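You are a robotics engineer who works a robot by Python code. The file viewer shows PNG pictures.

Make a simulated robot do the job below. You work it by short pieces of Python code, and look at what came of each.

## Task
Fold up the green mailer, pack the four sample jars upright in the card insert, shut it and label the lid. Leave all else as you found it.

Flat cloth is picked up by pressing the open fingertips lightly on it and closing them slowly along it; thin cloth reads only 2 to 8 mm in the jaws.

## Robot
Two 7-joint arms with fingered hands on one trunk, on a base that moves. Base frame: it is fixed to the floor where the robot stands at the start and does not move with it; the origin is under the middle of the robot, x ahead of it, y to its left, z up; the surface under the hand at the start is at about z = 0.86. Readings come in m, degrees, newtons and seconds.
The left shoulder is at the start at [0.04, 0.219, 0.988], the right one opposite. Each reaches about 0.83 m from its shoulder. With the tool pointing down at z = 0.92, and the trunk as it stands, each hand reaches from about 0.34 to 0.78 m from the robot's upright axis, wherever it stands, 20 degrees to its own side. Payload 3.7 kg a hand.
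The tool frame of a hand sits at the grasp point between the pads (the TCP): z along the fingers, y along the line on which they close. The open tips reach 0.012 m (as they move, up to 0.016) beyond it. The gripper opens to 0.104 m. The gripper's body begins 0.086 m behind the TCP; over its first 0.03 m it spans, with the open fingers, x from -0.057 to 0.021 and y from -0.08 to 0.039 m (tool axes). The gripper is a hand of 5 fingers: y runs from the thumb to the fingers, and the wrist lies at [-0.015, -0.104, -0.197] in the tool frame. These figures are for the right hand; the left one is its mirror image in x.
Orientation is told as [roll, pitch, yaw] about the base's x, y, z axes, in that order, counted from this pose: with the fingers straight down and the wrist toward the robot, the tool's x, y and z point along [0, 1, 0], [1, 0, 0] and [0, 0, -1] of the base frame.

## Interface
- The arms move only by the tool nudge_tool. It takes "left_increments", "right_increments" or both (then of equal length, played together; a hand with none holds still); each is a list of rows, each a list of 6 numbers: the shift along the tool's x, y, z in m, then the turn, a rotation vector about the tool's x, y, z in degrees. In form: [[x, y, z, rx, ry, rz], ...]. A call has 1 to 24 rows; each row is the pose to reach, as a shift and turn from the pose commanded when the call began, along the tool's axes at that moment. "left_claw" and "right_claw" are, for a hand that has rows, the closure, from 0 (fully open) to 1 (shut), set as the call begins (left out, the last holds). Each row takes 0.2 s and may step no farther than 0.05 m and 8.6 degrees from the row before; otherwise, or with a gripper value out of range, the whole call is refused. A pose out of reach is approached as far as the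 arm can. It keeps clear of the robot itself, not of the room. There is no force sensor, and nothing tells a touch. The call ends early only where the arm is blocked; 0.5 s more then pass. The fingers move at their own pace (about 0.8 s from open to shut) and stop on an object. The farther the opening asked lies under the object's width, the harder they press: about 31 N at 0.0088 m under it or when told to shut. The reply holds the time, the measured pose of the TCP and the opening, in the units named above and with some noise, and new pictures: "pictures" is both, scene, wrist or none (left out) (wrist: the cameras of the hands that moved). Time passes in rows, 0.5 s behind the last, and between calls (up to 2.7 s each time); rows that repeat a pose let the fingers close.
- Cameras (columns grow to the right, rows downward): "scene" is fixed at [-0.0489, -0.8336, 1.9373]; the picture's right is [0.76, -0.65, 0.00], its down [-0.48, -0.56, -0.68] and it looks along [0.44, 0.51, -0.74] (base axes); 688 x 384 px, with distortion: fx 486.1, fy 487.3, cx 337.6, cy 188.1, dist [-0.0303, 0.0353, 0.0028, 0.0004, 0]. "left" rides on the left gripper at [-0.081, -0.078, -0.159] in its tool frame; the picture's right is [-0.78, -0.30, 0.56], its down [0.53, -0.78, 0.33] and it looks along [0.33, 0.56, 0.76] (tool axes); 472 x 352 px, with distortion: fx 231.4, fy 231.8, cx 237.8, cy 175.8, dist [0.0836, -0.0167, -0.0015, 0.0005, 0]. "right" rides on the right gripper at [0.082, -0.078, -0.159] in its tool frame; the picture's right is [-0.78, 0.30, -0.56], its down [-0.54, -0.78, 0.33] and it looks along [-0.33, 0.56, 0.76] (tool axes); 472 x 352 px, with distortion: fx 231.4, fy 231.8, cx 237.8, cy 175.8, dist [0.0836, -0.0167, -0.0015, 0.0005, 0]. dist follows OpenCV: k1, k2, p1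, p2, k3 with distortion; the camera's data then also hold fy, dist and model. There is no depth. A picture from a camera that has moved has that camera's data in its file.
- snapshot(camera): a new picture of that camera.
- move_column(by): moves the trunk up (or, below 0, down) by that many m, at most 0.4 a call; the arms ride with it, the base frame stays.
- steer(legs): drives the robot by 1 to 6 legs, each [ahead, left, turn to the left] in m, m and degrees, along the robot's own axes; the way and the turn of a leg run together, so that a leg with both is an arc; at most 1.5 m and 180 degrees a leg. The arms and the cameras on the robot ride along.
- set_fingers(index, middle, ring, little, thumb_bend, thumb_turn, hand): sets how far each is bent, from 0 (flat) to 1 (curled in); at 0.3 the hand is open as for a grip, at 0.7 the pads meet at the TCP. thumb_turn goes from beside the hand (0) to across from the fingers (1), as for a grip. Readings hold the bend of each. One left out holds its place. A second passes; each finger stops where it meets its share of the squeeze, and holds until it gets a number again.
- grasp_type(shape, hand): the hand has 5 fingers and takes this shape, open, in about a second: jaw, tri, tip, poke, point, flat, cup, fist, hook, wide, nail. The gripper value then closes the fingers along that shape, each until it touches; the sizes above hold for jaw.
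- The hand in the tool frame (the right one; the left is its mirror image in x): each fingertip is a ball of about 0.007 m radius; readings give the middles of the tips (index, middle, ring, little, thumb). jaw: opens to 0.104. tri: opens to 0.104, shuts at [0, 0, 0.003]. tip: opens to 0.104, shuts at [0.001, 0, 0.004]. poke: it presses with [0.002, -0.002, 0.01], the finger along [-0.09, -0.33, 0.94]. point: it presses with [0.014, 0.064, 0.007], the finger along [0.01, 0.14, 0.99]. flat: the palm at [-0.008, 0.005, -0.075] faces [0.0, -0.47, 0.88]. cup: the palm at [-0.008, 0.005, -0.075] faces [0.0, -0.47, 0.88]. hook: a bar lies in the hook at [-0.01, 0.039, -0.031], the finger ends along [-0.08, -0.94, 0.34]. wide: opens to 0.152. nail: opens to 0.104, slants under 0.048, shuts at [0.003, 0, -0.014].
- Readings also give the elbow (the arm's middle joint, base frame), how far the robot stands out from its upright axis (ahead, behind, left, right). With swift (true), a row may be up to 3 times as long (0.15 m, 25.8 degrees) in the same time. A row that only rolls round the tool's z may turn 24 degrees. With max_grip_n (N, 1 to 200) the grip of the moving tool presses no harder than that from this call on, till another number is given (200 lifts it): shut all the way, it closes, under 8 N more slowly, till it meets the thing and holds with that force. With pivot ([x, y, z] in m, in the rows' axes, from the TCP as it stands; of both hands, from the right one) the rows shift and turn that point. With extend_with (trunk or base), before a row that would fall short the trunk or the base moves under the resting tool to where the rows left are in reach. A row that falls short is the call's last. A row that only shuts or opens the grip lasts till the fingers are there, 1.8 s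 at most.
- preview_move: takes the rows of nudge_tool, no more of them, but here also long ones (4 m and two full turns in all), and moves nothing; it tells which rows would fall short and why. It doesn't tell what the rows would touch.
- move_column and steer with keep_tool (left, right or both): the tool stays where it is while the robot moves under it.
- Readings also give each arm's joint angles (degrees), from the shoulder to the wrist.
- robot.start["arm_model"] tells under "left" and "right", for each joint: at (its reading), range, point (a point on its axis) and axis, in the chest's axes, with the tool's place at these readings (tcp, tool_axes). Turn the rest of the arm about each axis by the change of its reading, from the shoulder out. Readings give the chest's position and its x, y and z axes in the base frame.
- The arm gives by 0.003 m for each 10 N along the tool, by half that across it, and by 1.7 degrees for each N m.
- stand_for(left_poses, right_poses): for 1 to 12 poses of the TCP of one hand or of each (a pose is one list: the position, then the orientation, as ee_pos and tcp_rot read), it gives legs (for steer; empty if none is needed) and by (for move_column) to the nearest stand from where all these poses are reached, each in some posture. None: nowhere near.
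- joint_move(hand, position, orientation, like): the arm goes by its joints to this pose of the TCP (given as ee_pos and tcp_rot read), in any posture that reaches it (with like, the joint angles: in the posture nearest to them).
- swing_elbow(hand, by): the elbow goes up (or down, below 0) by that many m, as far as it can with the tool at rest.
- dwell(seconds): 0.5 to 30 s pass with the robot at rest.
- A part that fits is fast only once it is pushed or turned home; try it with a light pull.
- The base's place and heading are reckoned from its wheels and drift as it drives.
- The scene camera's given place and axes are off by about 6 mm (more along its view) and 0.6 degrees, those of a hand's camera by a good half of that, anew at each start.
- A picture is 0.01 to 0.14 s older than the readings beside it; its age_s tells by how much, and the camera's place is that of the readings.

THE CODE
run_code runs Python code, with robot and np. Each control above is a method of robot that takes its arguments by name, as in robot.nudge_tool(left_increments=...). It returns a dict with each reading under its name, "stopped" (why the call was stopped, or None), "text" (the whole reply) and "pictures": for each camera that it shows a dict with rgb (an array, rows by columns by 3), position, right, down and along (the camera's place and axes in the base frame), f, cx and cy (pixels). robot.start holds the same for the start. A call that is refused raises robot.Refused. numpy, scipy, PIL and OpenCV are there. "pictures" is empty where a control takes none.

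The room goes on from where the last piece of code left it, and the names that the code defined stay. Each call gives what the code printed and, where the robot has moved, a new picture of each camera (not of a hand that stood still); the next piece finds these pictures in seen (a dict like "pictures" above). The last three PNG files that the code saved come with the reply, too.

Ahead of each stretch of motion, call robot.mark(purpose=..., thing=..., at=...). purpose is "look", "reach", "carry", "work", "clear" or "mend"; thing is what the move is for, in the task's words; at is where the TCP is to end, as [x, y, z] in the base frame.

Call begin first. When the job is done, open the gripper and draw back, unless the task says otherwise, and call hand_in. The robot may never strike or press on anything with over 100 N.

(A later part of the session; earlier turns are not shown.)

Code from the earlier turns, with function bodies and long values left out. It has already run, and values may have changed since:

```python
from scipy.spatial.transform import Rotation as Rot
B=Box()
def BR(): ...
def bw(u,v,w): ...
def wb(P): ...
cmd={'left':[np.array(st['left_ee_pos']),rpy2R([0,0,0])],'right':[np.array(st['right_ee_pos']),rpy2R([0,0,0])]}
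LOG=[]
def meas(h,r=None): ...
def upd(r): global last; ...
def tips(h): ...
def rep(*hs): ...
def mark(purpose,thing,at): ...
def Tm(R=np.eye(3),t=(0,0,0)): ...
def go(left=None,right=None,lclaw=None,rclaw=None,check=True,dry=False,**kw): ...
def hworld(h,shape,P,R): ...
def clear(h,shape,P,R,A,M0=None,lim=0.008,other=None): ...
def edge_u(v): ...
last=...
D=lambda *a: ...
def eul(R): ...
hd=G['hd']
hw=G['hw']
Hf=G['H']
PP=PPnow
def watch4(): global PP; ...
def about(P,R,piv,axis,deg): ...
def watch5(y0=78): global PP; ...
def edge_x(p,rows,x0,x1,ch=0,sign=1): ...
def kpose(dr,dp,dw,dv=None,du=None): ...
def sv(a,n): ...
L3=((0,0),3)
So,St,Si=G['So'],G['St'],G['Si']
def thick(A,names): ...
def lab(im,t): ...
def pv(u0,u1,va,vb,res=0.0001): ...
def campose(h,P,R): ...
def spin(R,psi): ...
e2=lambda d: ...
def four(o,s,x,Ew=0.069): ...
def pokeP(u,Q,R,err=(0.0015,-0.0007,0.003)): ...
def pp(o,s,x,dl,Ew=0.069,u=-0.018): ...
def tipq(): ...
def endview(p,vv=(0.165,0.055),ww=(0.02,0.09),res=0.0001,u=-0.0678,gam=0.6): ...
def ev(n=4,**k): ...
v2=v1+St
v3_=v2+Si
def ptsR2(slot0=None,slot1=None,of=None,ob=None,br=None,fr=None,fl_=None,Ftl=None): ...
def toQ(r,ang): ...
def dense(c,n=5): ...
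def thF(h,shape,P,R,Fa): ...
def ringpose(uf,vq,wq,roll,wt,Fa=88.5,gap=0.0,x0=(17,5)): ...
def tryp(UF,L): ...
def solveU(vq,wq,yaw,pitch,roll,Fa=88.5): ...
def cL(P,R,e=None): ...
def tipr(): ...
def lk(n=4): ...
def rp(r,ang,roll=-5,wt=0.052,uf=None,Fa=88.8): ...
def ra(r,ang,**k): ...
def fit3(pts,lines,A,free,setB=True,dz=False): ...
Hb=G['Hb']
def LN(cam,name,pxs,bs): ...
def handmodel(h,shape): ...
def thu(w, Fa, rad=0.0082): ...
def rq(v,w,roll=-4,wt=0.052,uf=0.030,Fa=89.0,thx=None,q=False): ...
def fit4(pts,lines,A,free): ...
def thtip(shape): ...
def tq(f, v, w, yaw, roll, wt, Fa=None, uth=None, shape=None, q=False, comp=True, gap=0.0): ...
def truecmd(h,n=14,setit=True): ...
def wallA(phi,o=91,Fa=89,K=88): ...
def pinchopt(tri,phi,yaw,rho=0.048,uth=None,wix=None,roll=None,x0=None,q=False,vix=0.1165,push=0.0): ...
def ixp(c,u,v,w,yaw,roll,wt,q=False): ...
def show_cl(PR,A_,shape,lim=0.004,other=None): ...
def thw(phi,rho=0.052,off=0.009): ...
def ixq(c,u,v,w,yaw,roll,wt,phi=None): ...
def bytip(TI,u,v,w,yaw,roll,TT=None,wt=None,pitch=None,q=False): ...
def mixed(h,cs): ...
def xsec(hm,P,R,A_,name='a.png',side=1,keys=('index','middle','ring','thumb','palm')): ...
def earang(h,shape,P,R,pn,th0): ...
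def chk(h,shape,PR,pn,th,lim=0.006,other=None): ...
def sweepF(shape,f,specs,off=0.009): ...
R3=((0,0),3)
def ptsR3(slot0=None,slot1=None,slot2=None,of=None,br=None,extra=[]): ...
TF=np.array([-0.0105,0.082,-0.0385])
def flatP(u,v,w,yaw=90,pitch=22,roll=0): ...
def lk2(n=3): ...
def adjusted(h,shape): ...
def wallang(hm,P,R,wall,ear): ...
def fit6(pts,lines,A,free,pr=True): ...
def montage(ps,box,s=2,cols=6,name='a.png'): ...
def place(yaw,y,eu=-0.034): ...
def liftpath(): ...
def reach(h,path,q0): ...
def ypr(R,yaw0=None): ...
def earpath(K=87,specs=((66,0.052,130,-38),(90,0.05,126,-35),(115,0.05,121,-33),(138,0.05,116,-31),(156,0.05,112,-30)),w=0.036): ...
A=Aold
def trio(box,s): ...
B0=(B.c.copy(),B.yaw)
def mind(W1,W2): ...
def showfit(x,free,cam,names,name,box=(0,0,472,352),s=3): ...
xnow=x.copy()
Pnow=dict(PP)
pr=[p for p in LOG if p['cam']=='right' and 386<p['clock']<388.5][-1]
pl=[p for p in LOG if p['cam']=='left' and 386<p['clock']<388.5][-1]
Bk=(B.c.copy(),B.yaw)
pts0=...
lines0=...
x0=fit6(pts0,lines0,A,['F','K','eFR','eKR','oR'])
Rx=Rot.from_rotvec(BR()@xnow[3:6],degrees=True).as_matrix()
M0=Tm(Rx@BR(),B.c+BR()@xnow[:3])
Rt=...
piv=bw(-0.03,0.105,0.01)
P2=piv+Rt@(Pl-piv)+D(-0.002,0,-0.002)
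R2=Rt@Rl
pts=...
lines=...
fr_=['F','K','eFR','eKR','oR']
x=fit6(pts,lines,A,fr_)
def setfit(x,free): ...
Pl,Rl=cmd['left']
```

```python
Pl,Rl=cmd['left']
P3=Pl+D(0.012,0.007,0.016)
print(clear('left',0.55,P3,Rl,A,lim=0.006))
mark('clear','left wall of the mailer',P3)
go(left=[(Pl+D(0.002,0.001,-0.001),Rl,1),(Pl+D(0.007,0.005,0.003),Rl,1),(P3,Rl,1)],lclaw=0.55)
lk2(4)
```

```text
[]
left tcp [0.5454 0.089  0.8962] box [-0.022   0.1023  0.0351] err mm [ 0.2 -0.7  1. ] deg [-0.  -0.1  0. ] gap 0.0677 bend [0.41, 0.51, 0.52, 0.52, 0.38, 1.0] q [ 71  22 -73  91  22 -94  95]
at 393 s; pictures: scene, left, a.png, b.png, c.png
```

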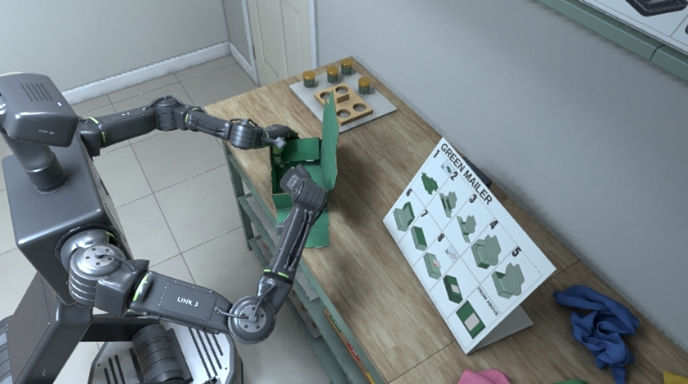

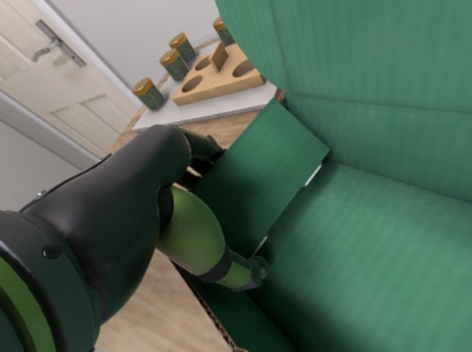

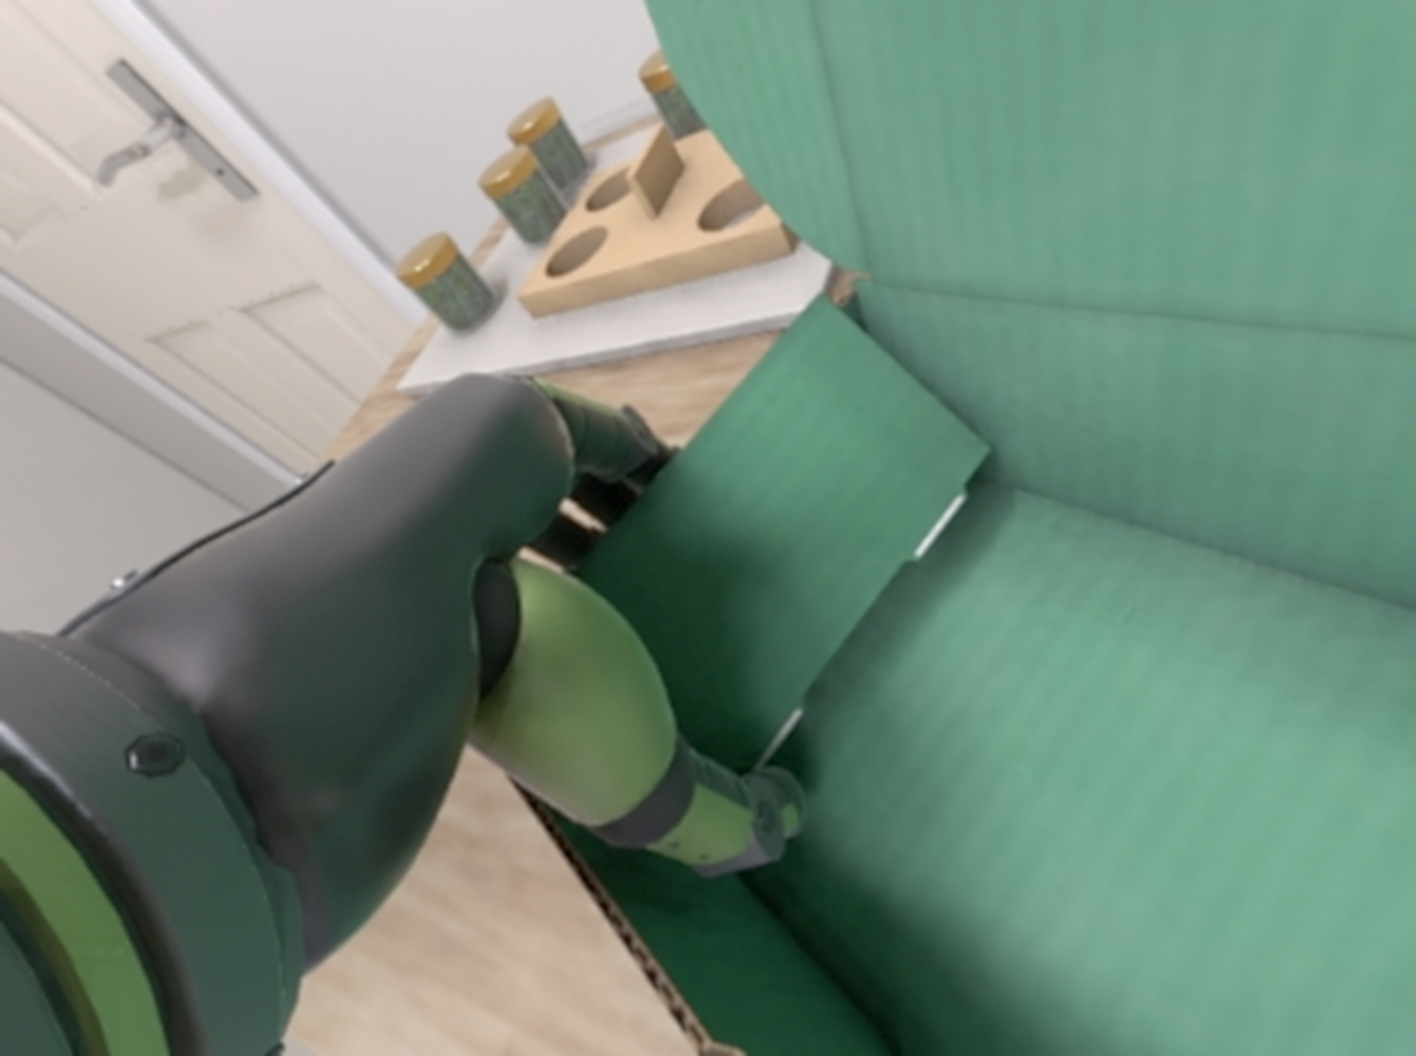

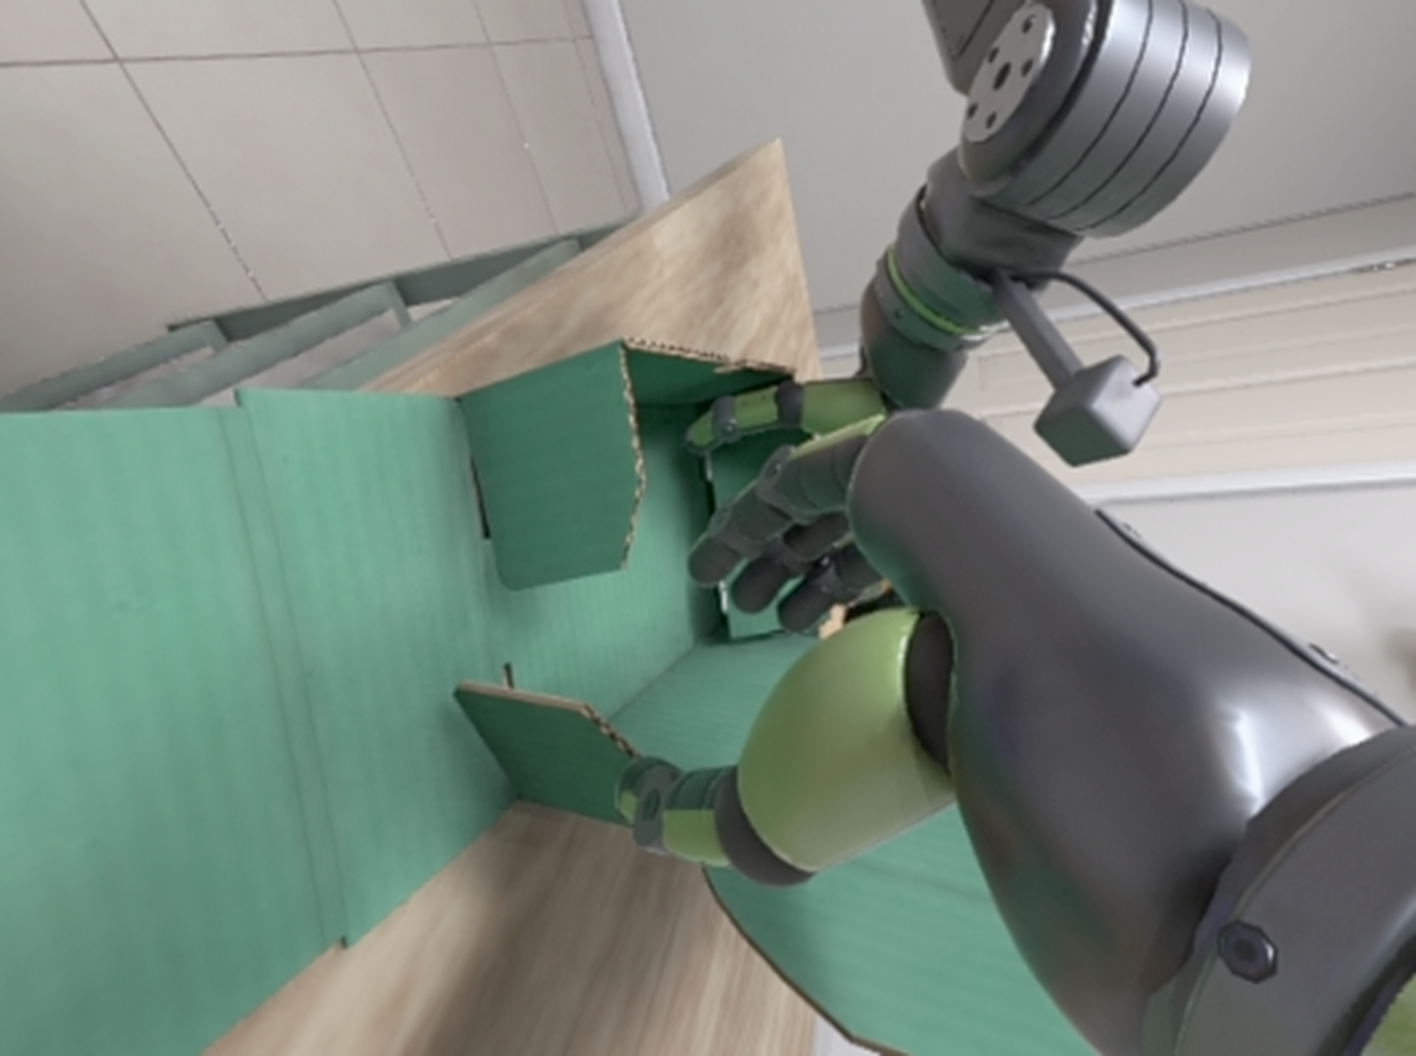

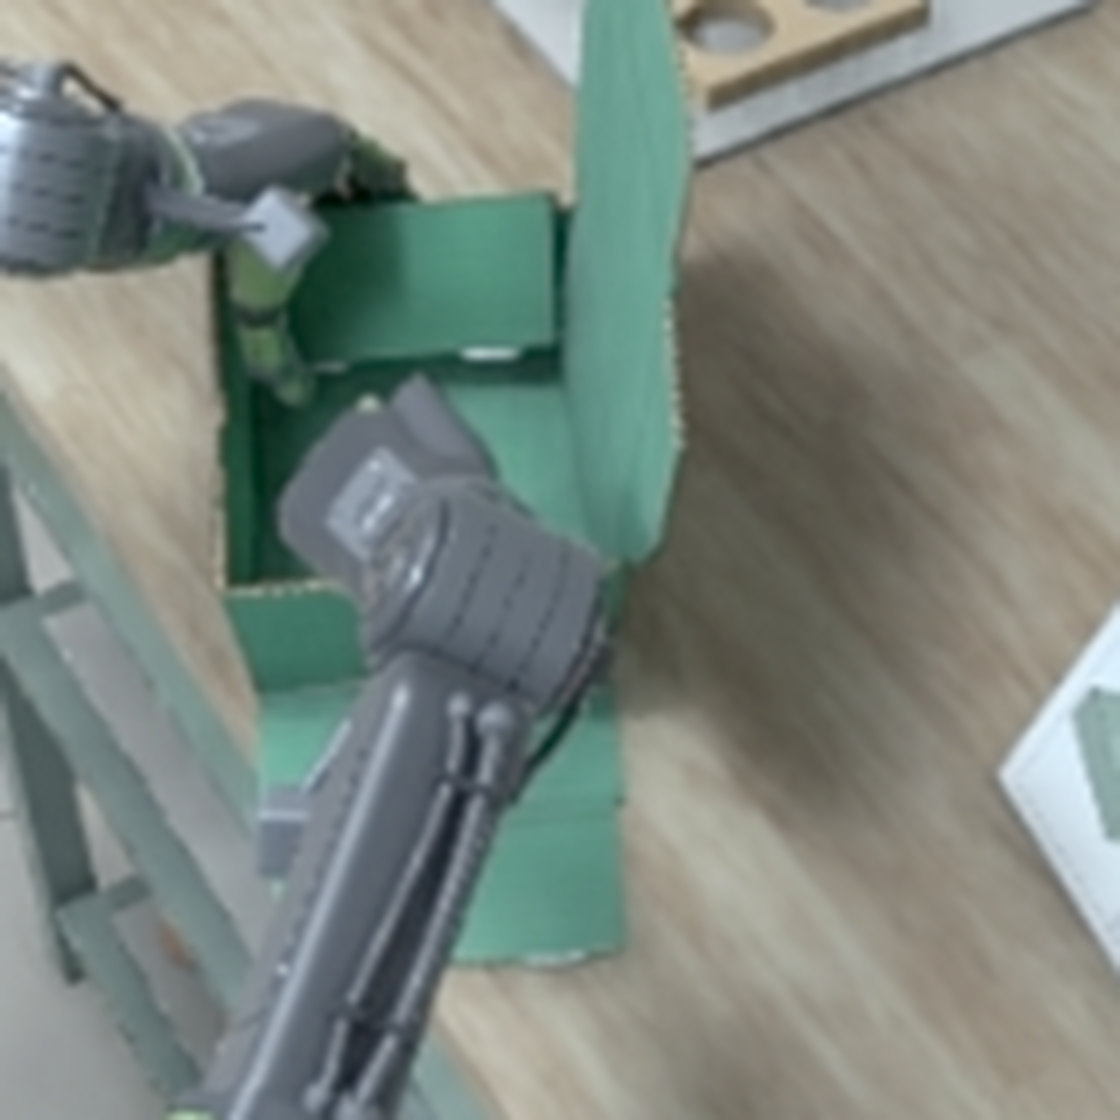

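```python
pts=ptsR3(slot0=(473,455),slot1=(487,540),slot2=(507,665),of=(237,391),br=(517,800))+[('right','oR',0.0722,-hw-So,0,(346,947),R3),
 ('left','K',hd+Hb,0.0965,0,(868,280),L3),('left','iL',0.0652,v3_,-0.003,(990,451),L3),('left','iL',0.0678,v2,-0.003,(822,297),L3),('left','iL',0.052,v3_,-0.003,(968,484),L3),('left','iL',0.024,v3_,-0.003,(905,562),L3),('left','iL',-0.024,v3_,-0.003,(803,697),L3),
 ('right','iL',0.0652,v3_,-0.003,(731,640),R3),
 ('right','F',-hd-0.065,-0.1037,-0.003,(620,342),R3),('right','eFR',-hd-0.05,-0.1715,-0.0015,(624,567),R3),('right','eFR',-hd-0.0039,-0.1715,-0.003,(507,589),R3),('right','eKR',hd+0.0039,-0.1715,-0.0015,(457,687),R3),('right','eKR',hd+0.05,-0.1715,-0.0015,(586,708),R3)]
lines=[LN('left','Kbot',[(1050,500),(1200,547),(1400,607)],L3),LN('left','Ktop',[(1000,294),(1200,315),(1400,335)],L3),LN('left','Fbot_in',[(755,890),(830,975),(890,1045)],L3),LN('left','Ftop',[(530,803),(620,920),(695,1030)],L3)]
A.update(oL=80,sL=72,iL=80,F=78,K=80)
fr_=['F','K','eFR','eKR','oL','iL','oR']; x=fit6(pts,lines,A,fr_)
showfit(x,fr_,'left',['oL','sL','iL','F','K','eKL'],'a.png',box=(130,70,380,352),s=4)
setfit(x,fr_[:6]); print('slope',A['oL']+A['sL']+A['iL']-180,'edge',edge_u(-0.2327))
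r=robot.preview_move(left_increments=[[0,0,0,0,0,0]]); print(np.round([wb(t) for t in r['left fingertips at the last pose, as now bent (base frame)']],4)); print(np.round([wb(t) for t in tips('left')],4))
print(eul(cmd['left'][1]),wb(cmd['left'][0]))
```

```text
d(uvw) [-0.6 12.4  1.7] rot [ 0.76  0.44 -0.88] {'F': np.float64(81.5), 'K': np.float64(81.6), 'eFR': np.float64(84.8), 'eKR': np.float64(58.6), 'oL': np.float64(84.6), 'iL': np.float64(69.4), 'oR': np.float64(-1.4)} [1.1 0.9 0.8 1.  0.6 1.4 3.3 0.1 0.1 1.4 1.  0.7 2.4 1.4 1.6 2.2 2.5 0.3] [-0.  -0.3 -0.1  0.2 -0.2 -0.6  0.7 -0.3 -1.2 -0.3  0.5 -0.4]
B [0.5147 0.0018 0.8611] -33.6
slope 46.0 edge -0.022496830366925315
[[ 0.0069  0.1237  0.0399]
 [-0.0133  0.1235  0.0349]
 [-0.0277  0.1307  0.0349]
 [-0.043   0.141   0.0449]
 [-0.0492  0.0528  0.0229]]
[[ 0.0061  0.1228  0.0409]
 [-0.0146  0.1223  0.0358]
 [-0.0284  0.1301  0.0363]
 [-0.0443  0.1401  0.0459]
 [-0.0499  0.0525  0.0249]]
[ 58.   11.6 -10.4] [-0.02298418  0.09022344  0.03410746]
at 393 s; pictures: scene, a.png
```

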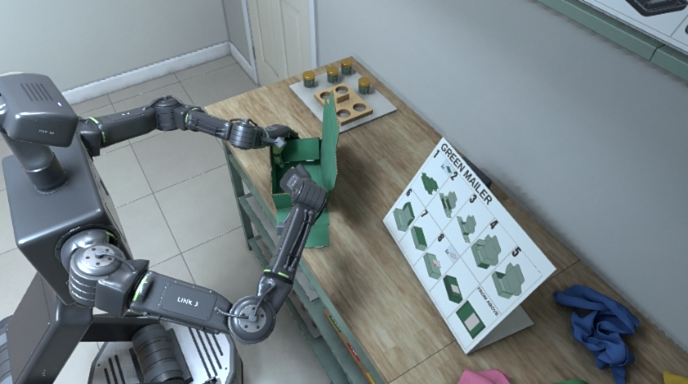

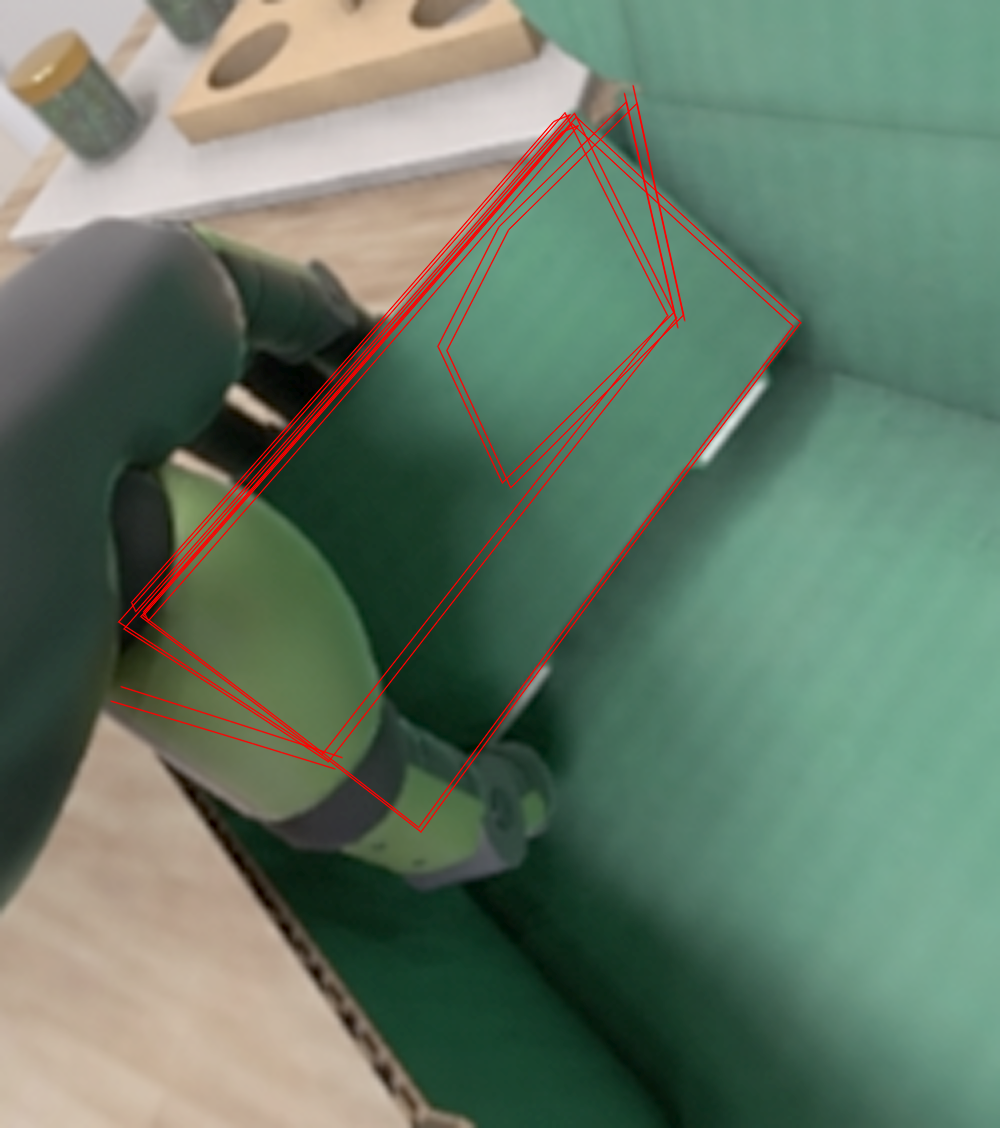

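```python
oL_=hworld('left',0.45,*meas('left'))
print('in place',clear('right','flat',*cmd['right'],A,lim=0.01,other=oL_))
PRa=flatP(0.003,-0.108,0.083,90,22,-2); PRf=flatP(0.003,-0.108,0.0615,90,22,-2)
print(clear('right','flat',*PRa,A,lim=0.01,other=oL_)); print(clear('right','flat',*PRf,dict(A,F=89,K=90),lim=0.006,other=oL_))
mark('work','front and back walls of the mailer, held upright by their ears',PRf[0])
upd(robot.grasp_type(shape='flat',hand='right'))
go(right=[(*PRa,6),(*PRf,2)])
lk2(2)
```

```text
in place []
[(9, 'little7', 'eKR'), (10, 'index6', 'eFR')]
[(-8, 'little6', 'eKR'), (-6, 'index5', 'eFR'), (1, 'ring4', 'eKR'), (5, 'middle5', 'eFR')]
right tcp [ 0.4159 -0.1354  0.8587] box [-0.0063 -0.169  -0.0024] err mm [-0.1  0.5  2.8] deg [ 0.6 -0.6  0.2] gap 0.0961 bend [0.0, 0.0, 0.0, 0.0, 0.7, 0.0] q [ 52  51 -57  94 104 -43 -47]
at 396 s; pictures: scene, right, left, a.png, b.png, c.png
```

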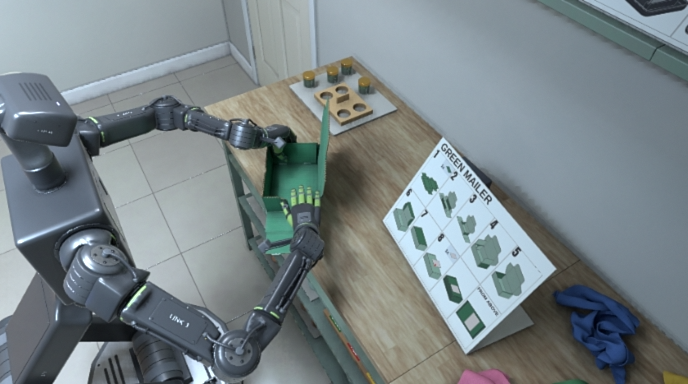

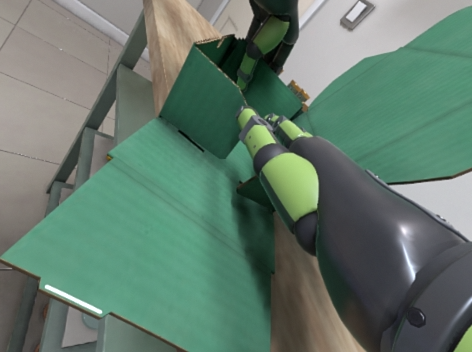

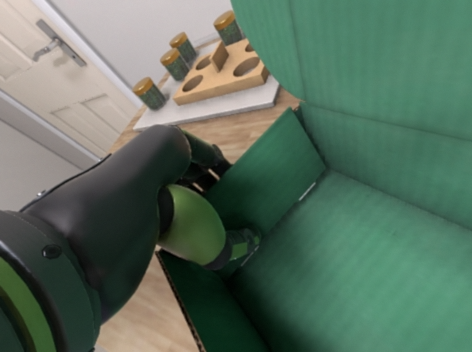

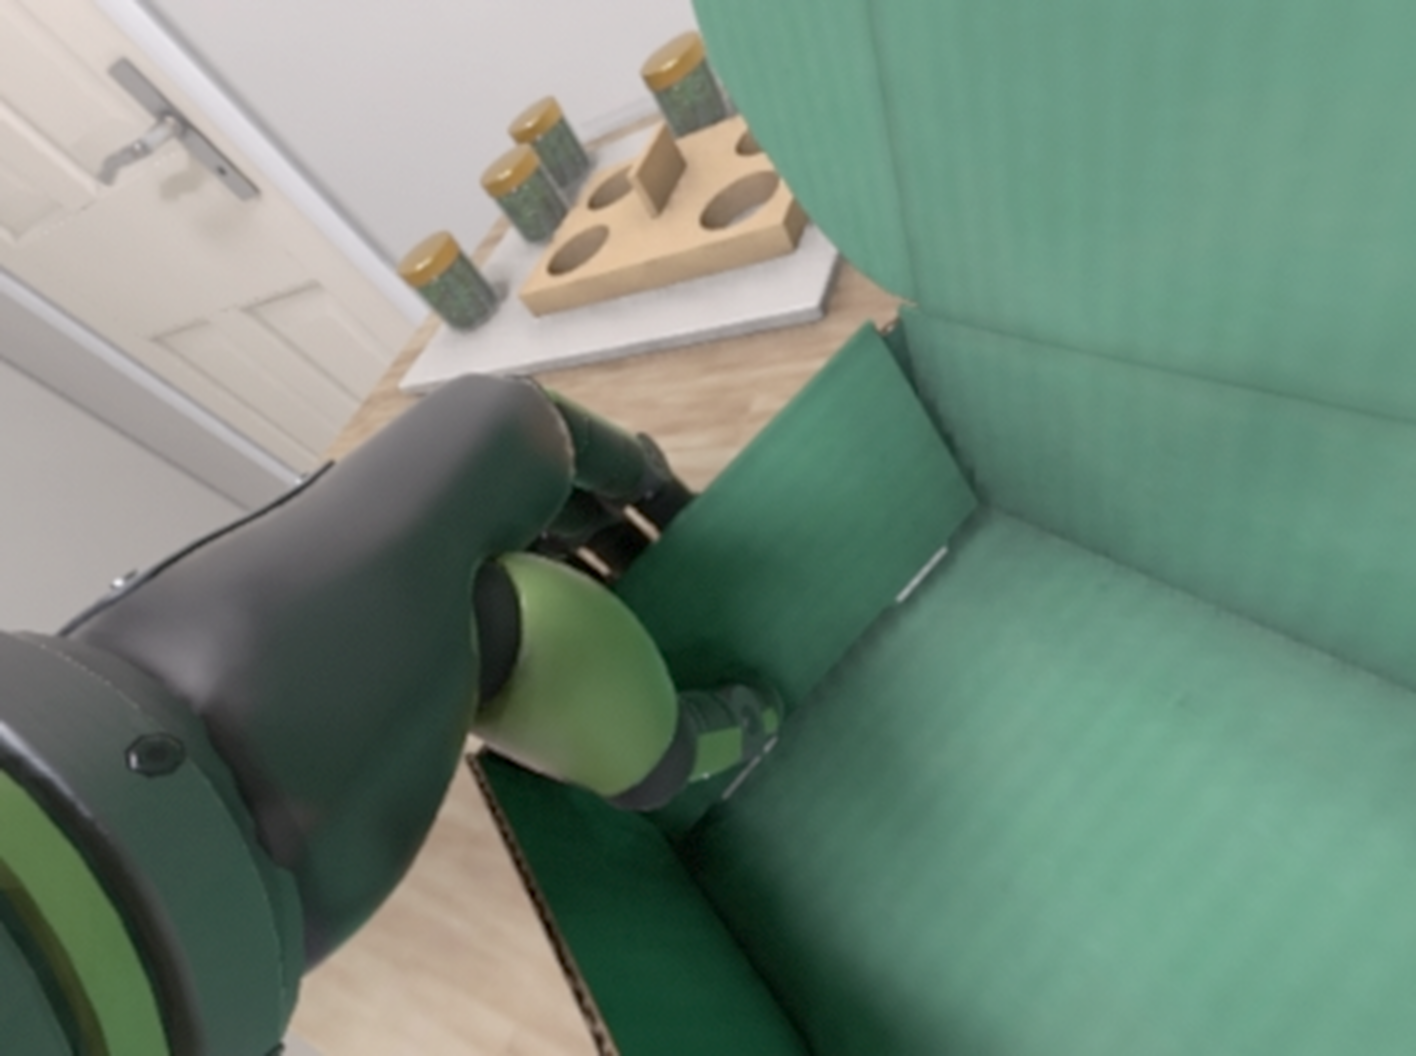

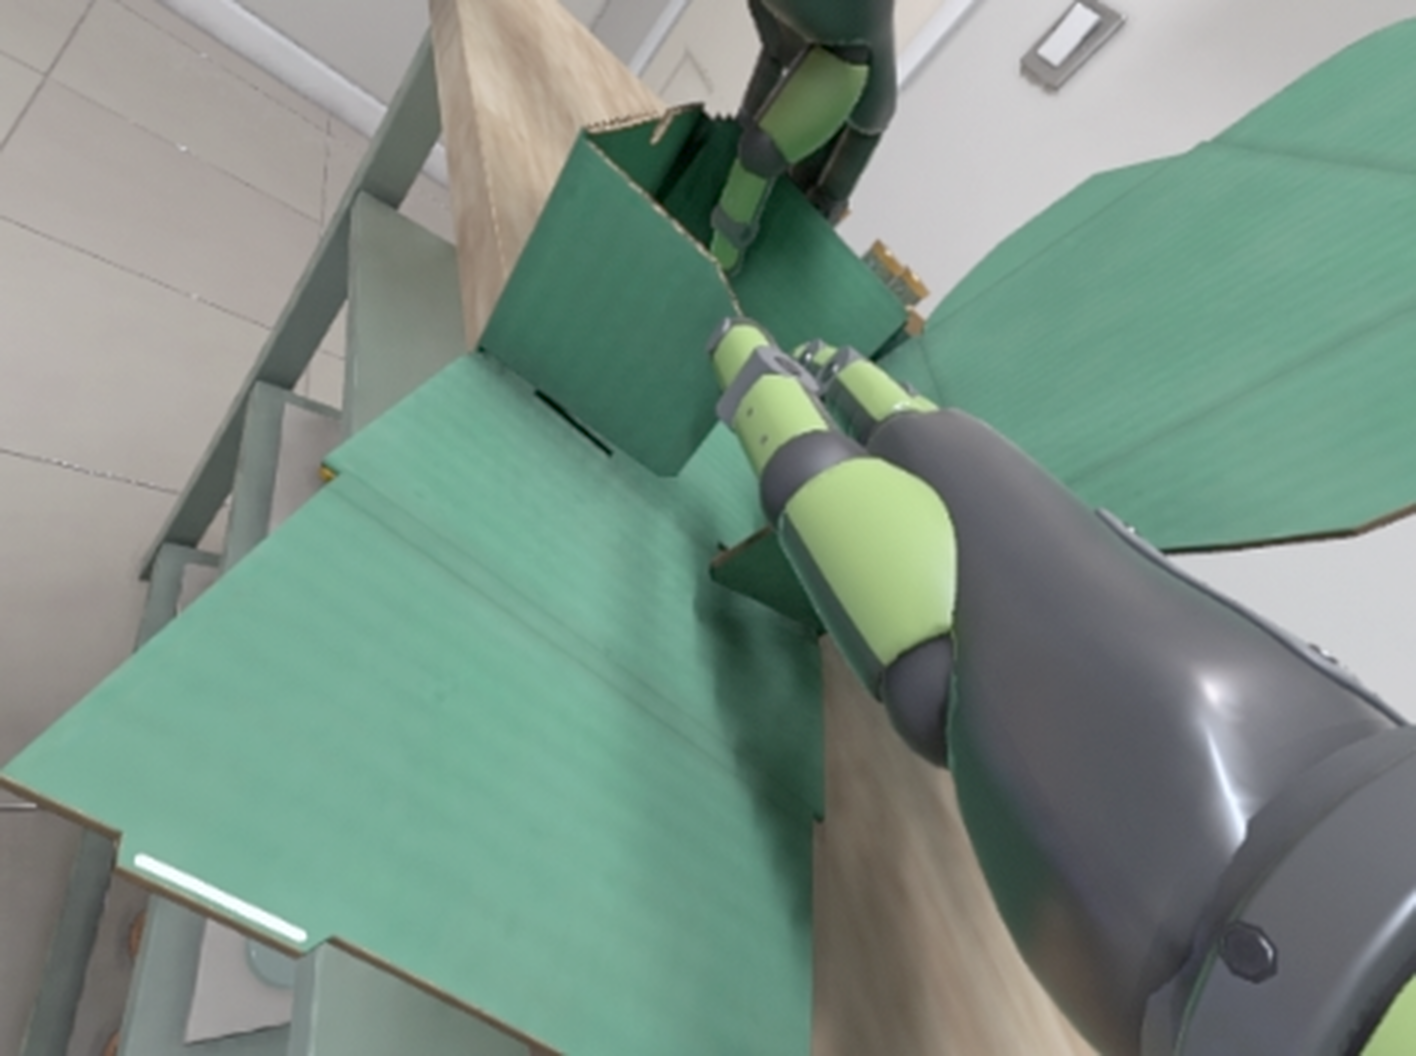

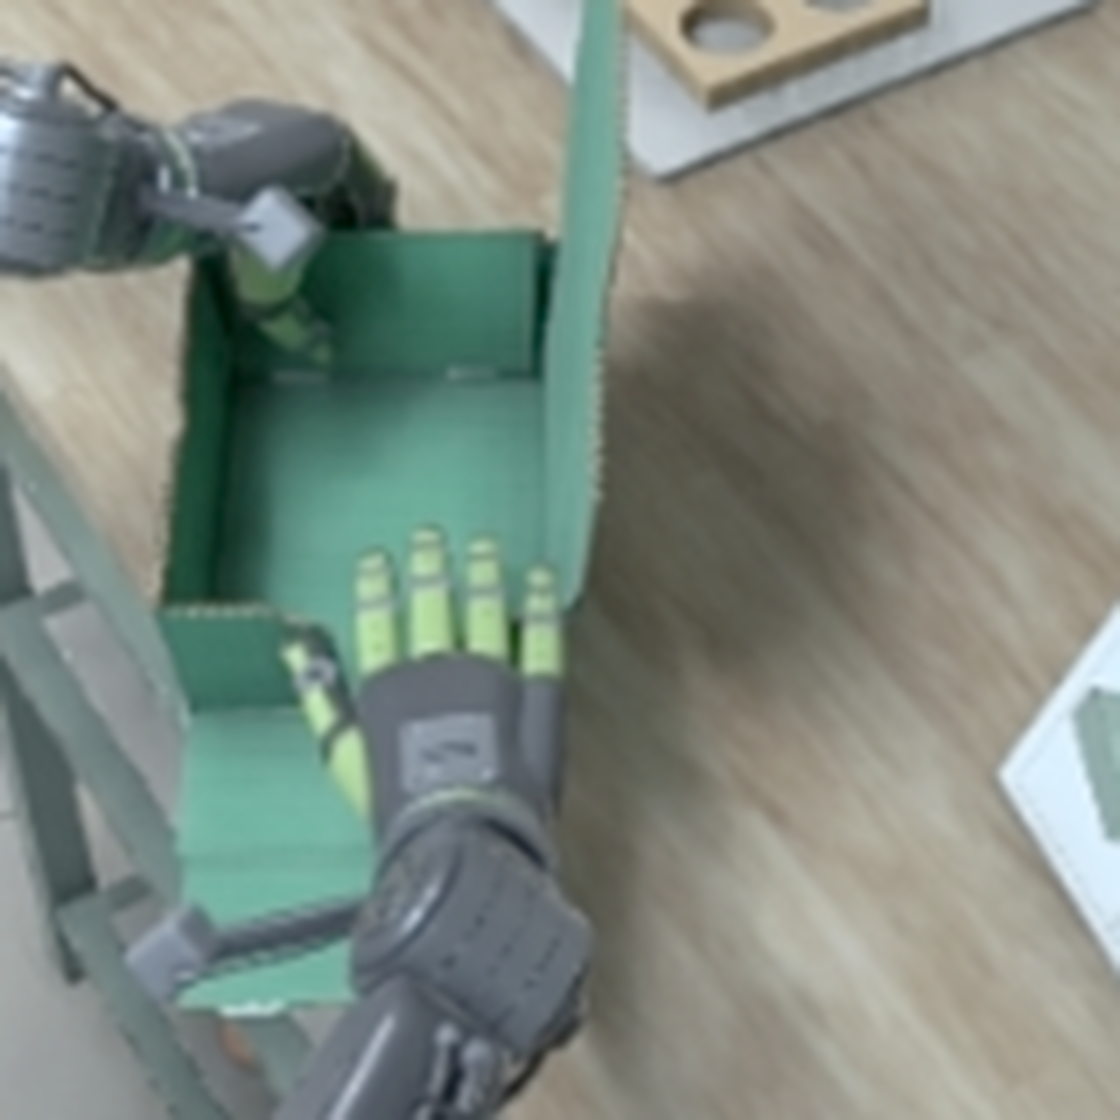

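```python
pts=ptsR3(slot0=(537,392),slot1=(611,455),slot2=(720,545),of=(323,462),br=(821,637))+[('right','oR',0.0722,-hw-So,0,(822,820),R3),('right','iR',-0.0652,-v3_,0,(3,772),R3),
 ('left','K',hd+Hb,0.0965,0,(915,305),L3),('left','iL',0.0652,v3_,-0.003,(977,503),L3),('left','iL',0.0678,v2,-0.003,(870,322),L3),('left','iL',0.052,v3_,-0.003,(950,538),L3),('left','F',-hd-Hf,0.1037,-0.0015,(474,757),L3),
 ('right','F',-hd-0.065,-0.1037,-0.003,(583,132),R3),('right','eFR',-hd-0.0039,-0.1715,-0.003,(668,479),R3),('right','eKR',hd+0.0039,-0.1715,-0.0015,(712,572),R3)]
lines=[LN('left','Kbot',[(1050,533),(1200,600),(1400,688)],L3),LN('left','Ktop',[(1000,334),(1200,376),(1400,419)],L3),LN('left','Fbot_in',[(700,880),(760,970),(808,1045)],L3),LN('left','Ftop',[(510,840),(560,945),(605,1045)],L3)]
fr_=['F','K','eFR','eKR','oL','iL','oR']; x=fit6(pts,lines,A,fr_)
setfit(x,fr_[:6]); print('slope',A['oL']+A['sL']+A['iL']-180,'edge',edge_u(-0.2327),edge_u(-0.108))
rep(); print(np.round([wb(t) for t in tips('left')],4)); print(np.round([wb(t) for t in tips('right')],4))
print(eul(cmd['left'][1]),wb(cmd['left'][0]),eul(cmd['right'][1]),wb(cmd['right'][0]+cmd['right'][1]@TF))
print(clear('right','flat',*meas('right'),A,lim=0.01))
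```

```text
d(uvw) [-17.8 -12.    2. ] rot [ 0.7  -0.15 -5.79] {'F': np.float64(83.0), 'K': np.float64(83.0), 'eFR': np.float64(86.0), 'eKR': np.float64(59.1), 'oL': np.float64(86.8), 'iL': np.float64(91.9), 'oR': np.float64(-0.4)} [2.4 1.7 1.9 2.8 0.2 3.  0.9 2.6 0.4 1.1 1.2 1.3 1.6 2.  3.7] [-0.2 -0.4 -0.5 -1.  -0.2 -0.   1.1  0.4 -0.4 -0.3 -0.6 -1.2]
B [0.4933 0.0016 0.8611] -39.4
slope 70.70000000000002 edge 0.024778269473562906 -0.04624298264468717
left tcp [0.5449 0.0881 0.8968] box [-0.015   0.0996  0.0357] err mm [ 0.5 -1.6  1.6] deg [-0.2 -0.1  0.1] gap 0.0235 bend [0.59, 0.66, 0.67, 0.68, 0.58, 1.0] q [ 70  23 -73  91  22 -94  95]
right tcp [ 0.4159 -0.1354  0.8587] box [ 0.0272 -0.155  -0.0024] err mm [-0.2  0.5  2.8] deg [ 0.7 -0.5  0.2] gap 0.0961 bend [0.0, 0.0, 0.0, 0.0, 0.7, 0.0] q [ 52  51 -57  94 104 -43 -47]
[[ 0.0013  0.1158  0.0369]
 [-0.0185  0.1145  0.0308]
 [-0.0338  0.1222  0.0321]
 [-0.0496  0.13    0.0417]
 [-0.0237  0.0805  0.0282]]
[[ 0.0058 -0.0774  0.0573]
 [ 0.0272 -0.0644  0.0564]
 [ 0.0497 -0.0716  0.0591]
 [ 0.0728 -0.0938  0.066 ]
 [-0.0201 -0.1252  0.061 ]]
[ 63.8  11.6 -10.4] [-0.0155253   0.10118967  0.03410746] [95.8 22.  -2. ] [ 0.03034044 -0.09339719  0.0615    ]
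[(-4, 'little6', 'eKR'), (-4, 'little7', 'K'), (-3, 'ring3', 'eKR'), (-2, 'little6', 'fR'), (-2, 'little7', 'lid'), (-1, 'middle2', 'eKR'), (4, 'thumb15', 'eFR'), (5, 'index1', 'eKR')]
at 396 s; pictures: none, as the robot has not moved
```

```python
Pr,Rr=cmd['right']
PRa=flatP(0.003,-0.108,0.082,90,22,-2); PRf=flatP(0.003,-0.108,0.061,90,22,-2)
mark('mend','front and back walls of the mailer, held upright by their ears',PRf[0])
go(right=[(Pr+D(-0.004,0,0.02),Rr,1),(*PRa,2),(*PRf,2)])
lk2(2)
```

```text
right tcp [ 0.3824 -0.1247  0.861 ] box [-5.40e-03 -1.68e-01 -1.00e-04] err mm [0.7 1.5 5.6] deg [ 1.2 -0.6 -0.3] gap 0.0001 bend [0.0, 0.0, 0.0, 0.0, 0.7, 0.0] q [ 51  58 -62 108  92 -32 -29]
at 398 s; pictures: scene, right, a.png, b.png, c.png
```

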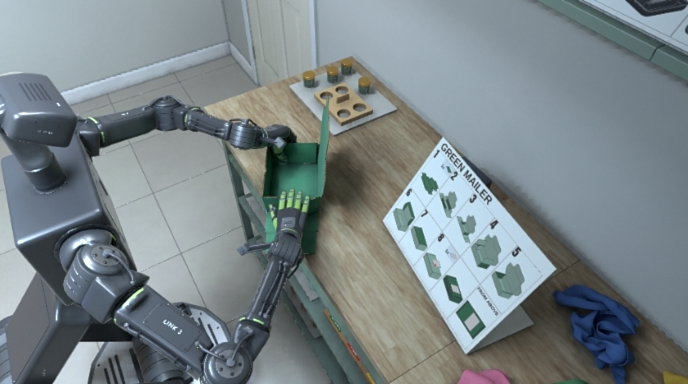

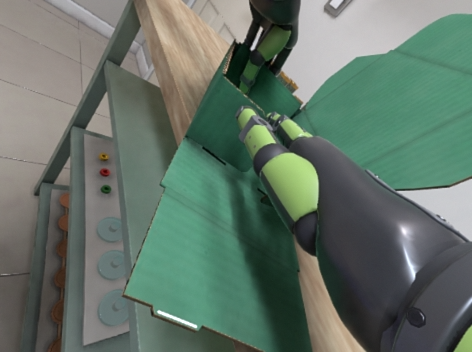

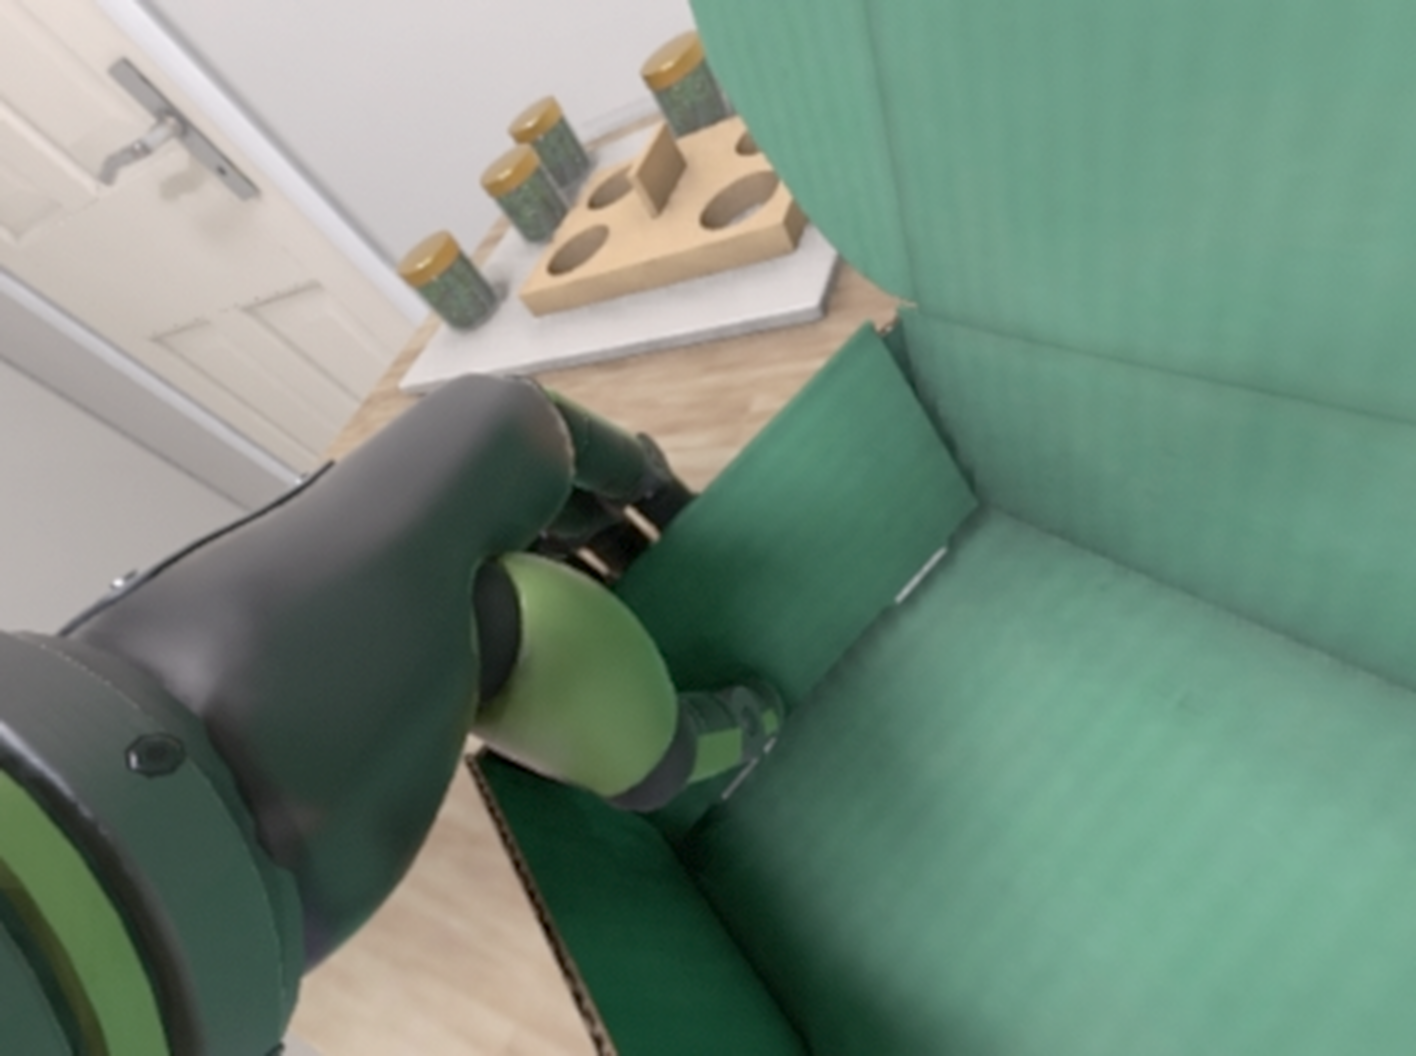

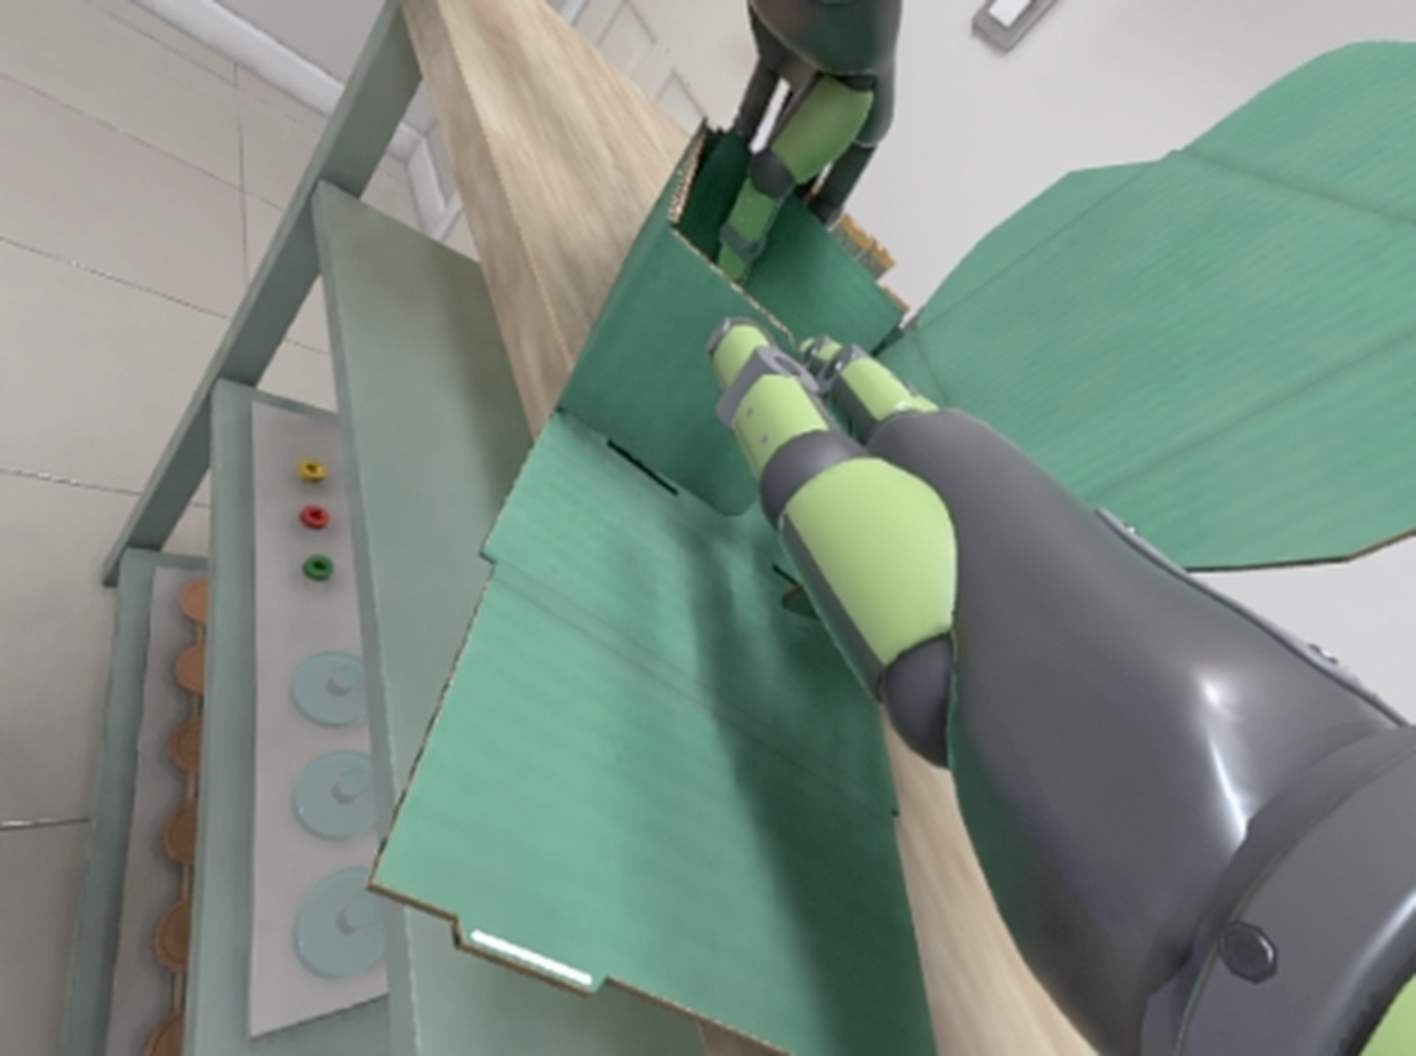

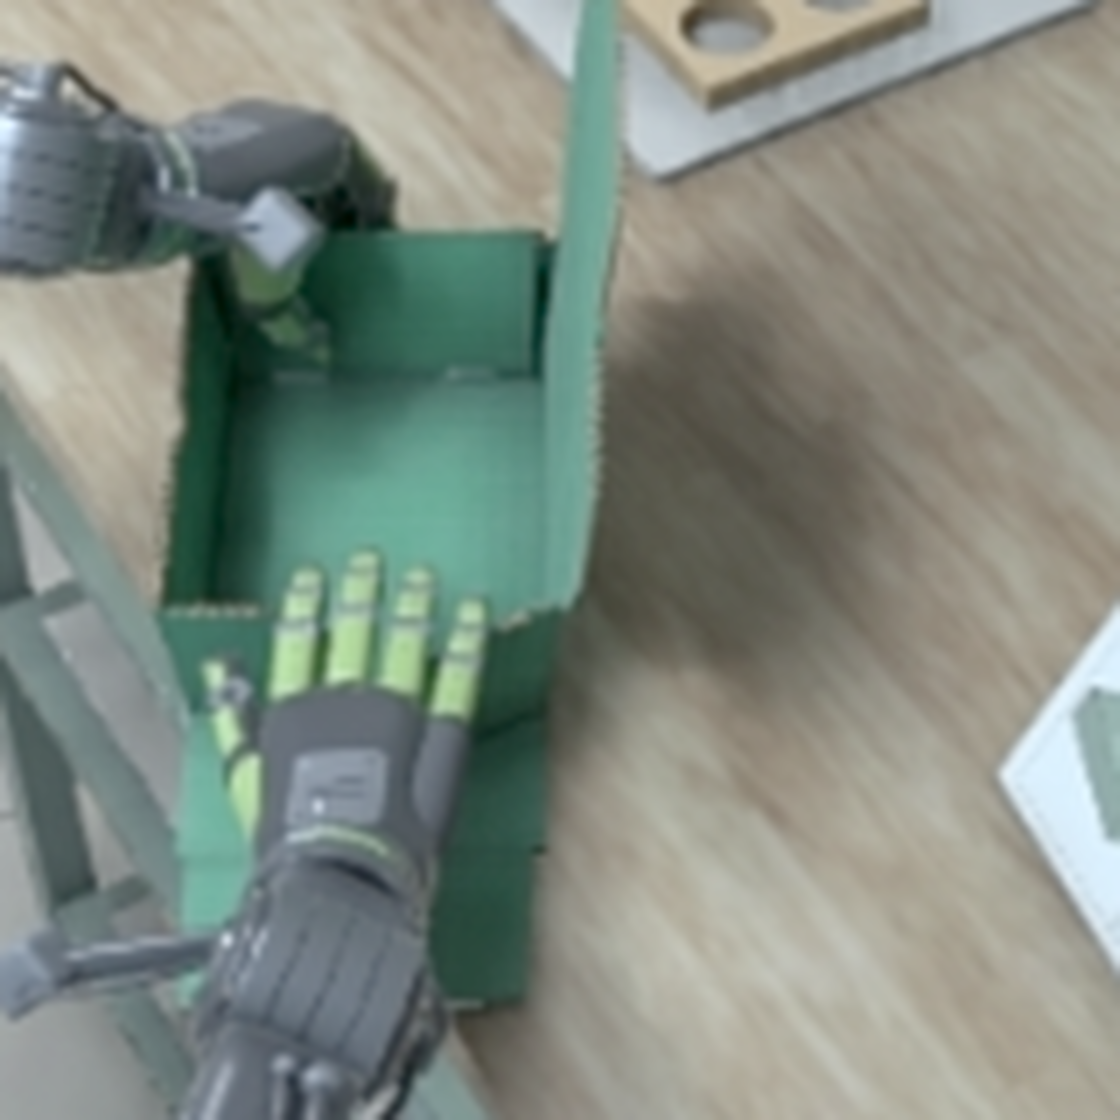

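```python
Pl,Rl=cmd['left']
mark('work','left inner wall of the mailer',Pl+D(-0.002,-0.003,-0.003))
go(left=[(Pl+D(-0.002,-0.003,-0.003),Rl,2)],lclaw=1.0,max_grip_n=5)
rep('right')
lk2(2)
```

```text
left tcp [0.5439 0.089  0.8946] box [-0.0164  0.0996  0.0335] err mm [1.1 1.4 2.4] deg [ 0.  -0.2  0.1] gap 0.0195 bend [0.61, 0.67, 0.69, 0.69, 0.61, 1.0] q [ 70  23 -73  92  22 -94  96]
right tcp [ 0.383  -0.1249  0.8593] box [-0.0048 -0.1678 -0.0018] err mm [1.3 1.7 3.9] deg [ 1.3 -0.9 -0.3] gap 0.096 bend [0.01, 0.0, 0.0, 0.01, 0.7, 0.0] q [ 51  58 -62 108  92 -32 -29]
at 399 s; pictures: scene, left, a.png, b.png, c.png
```

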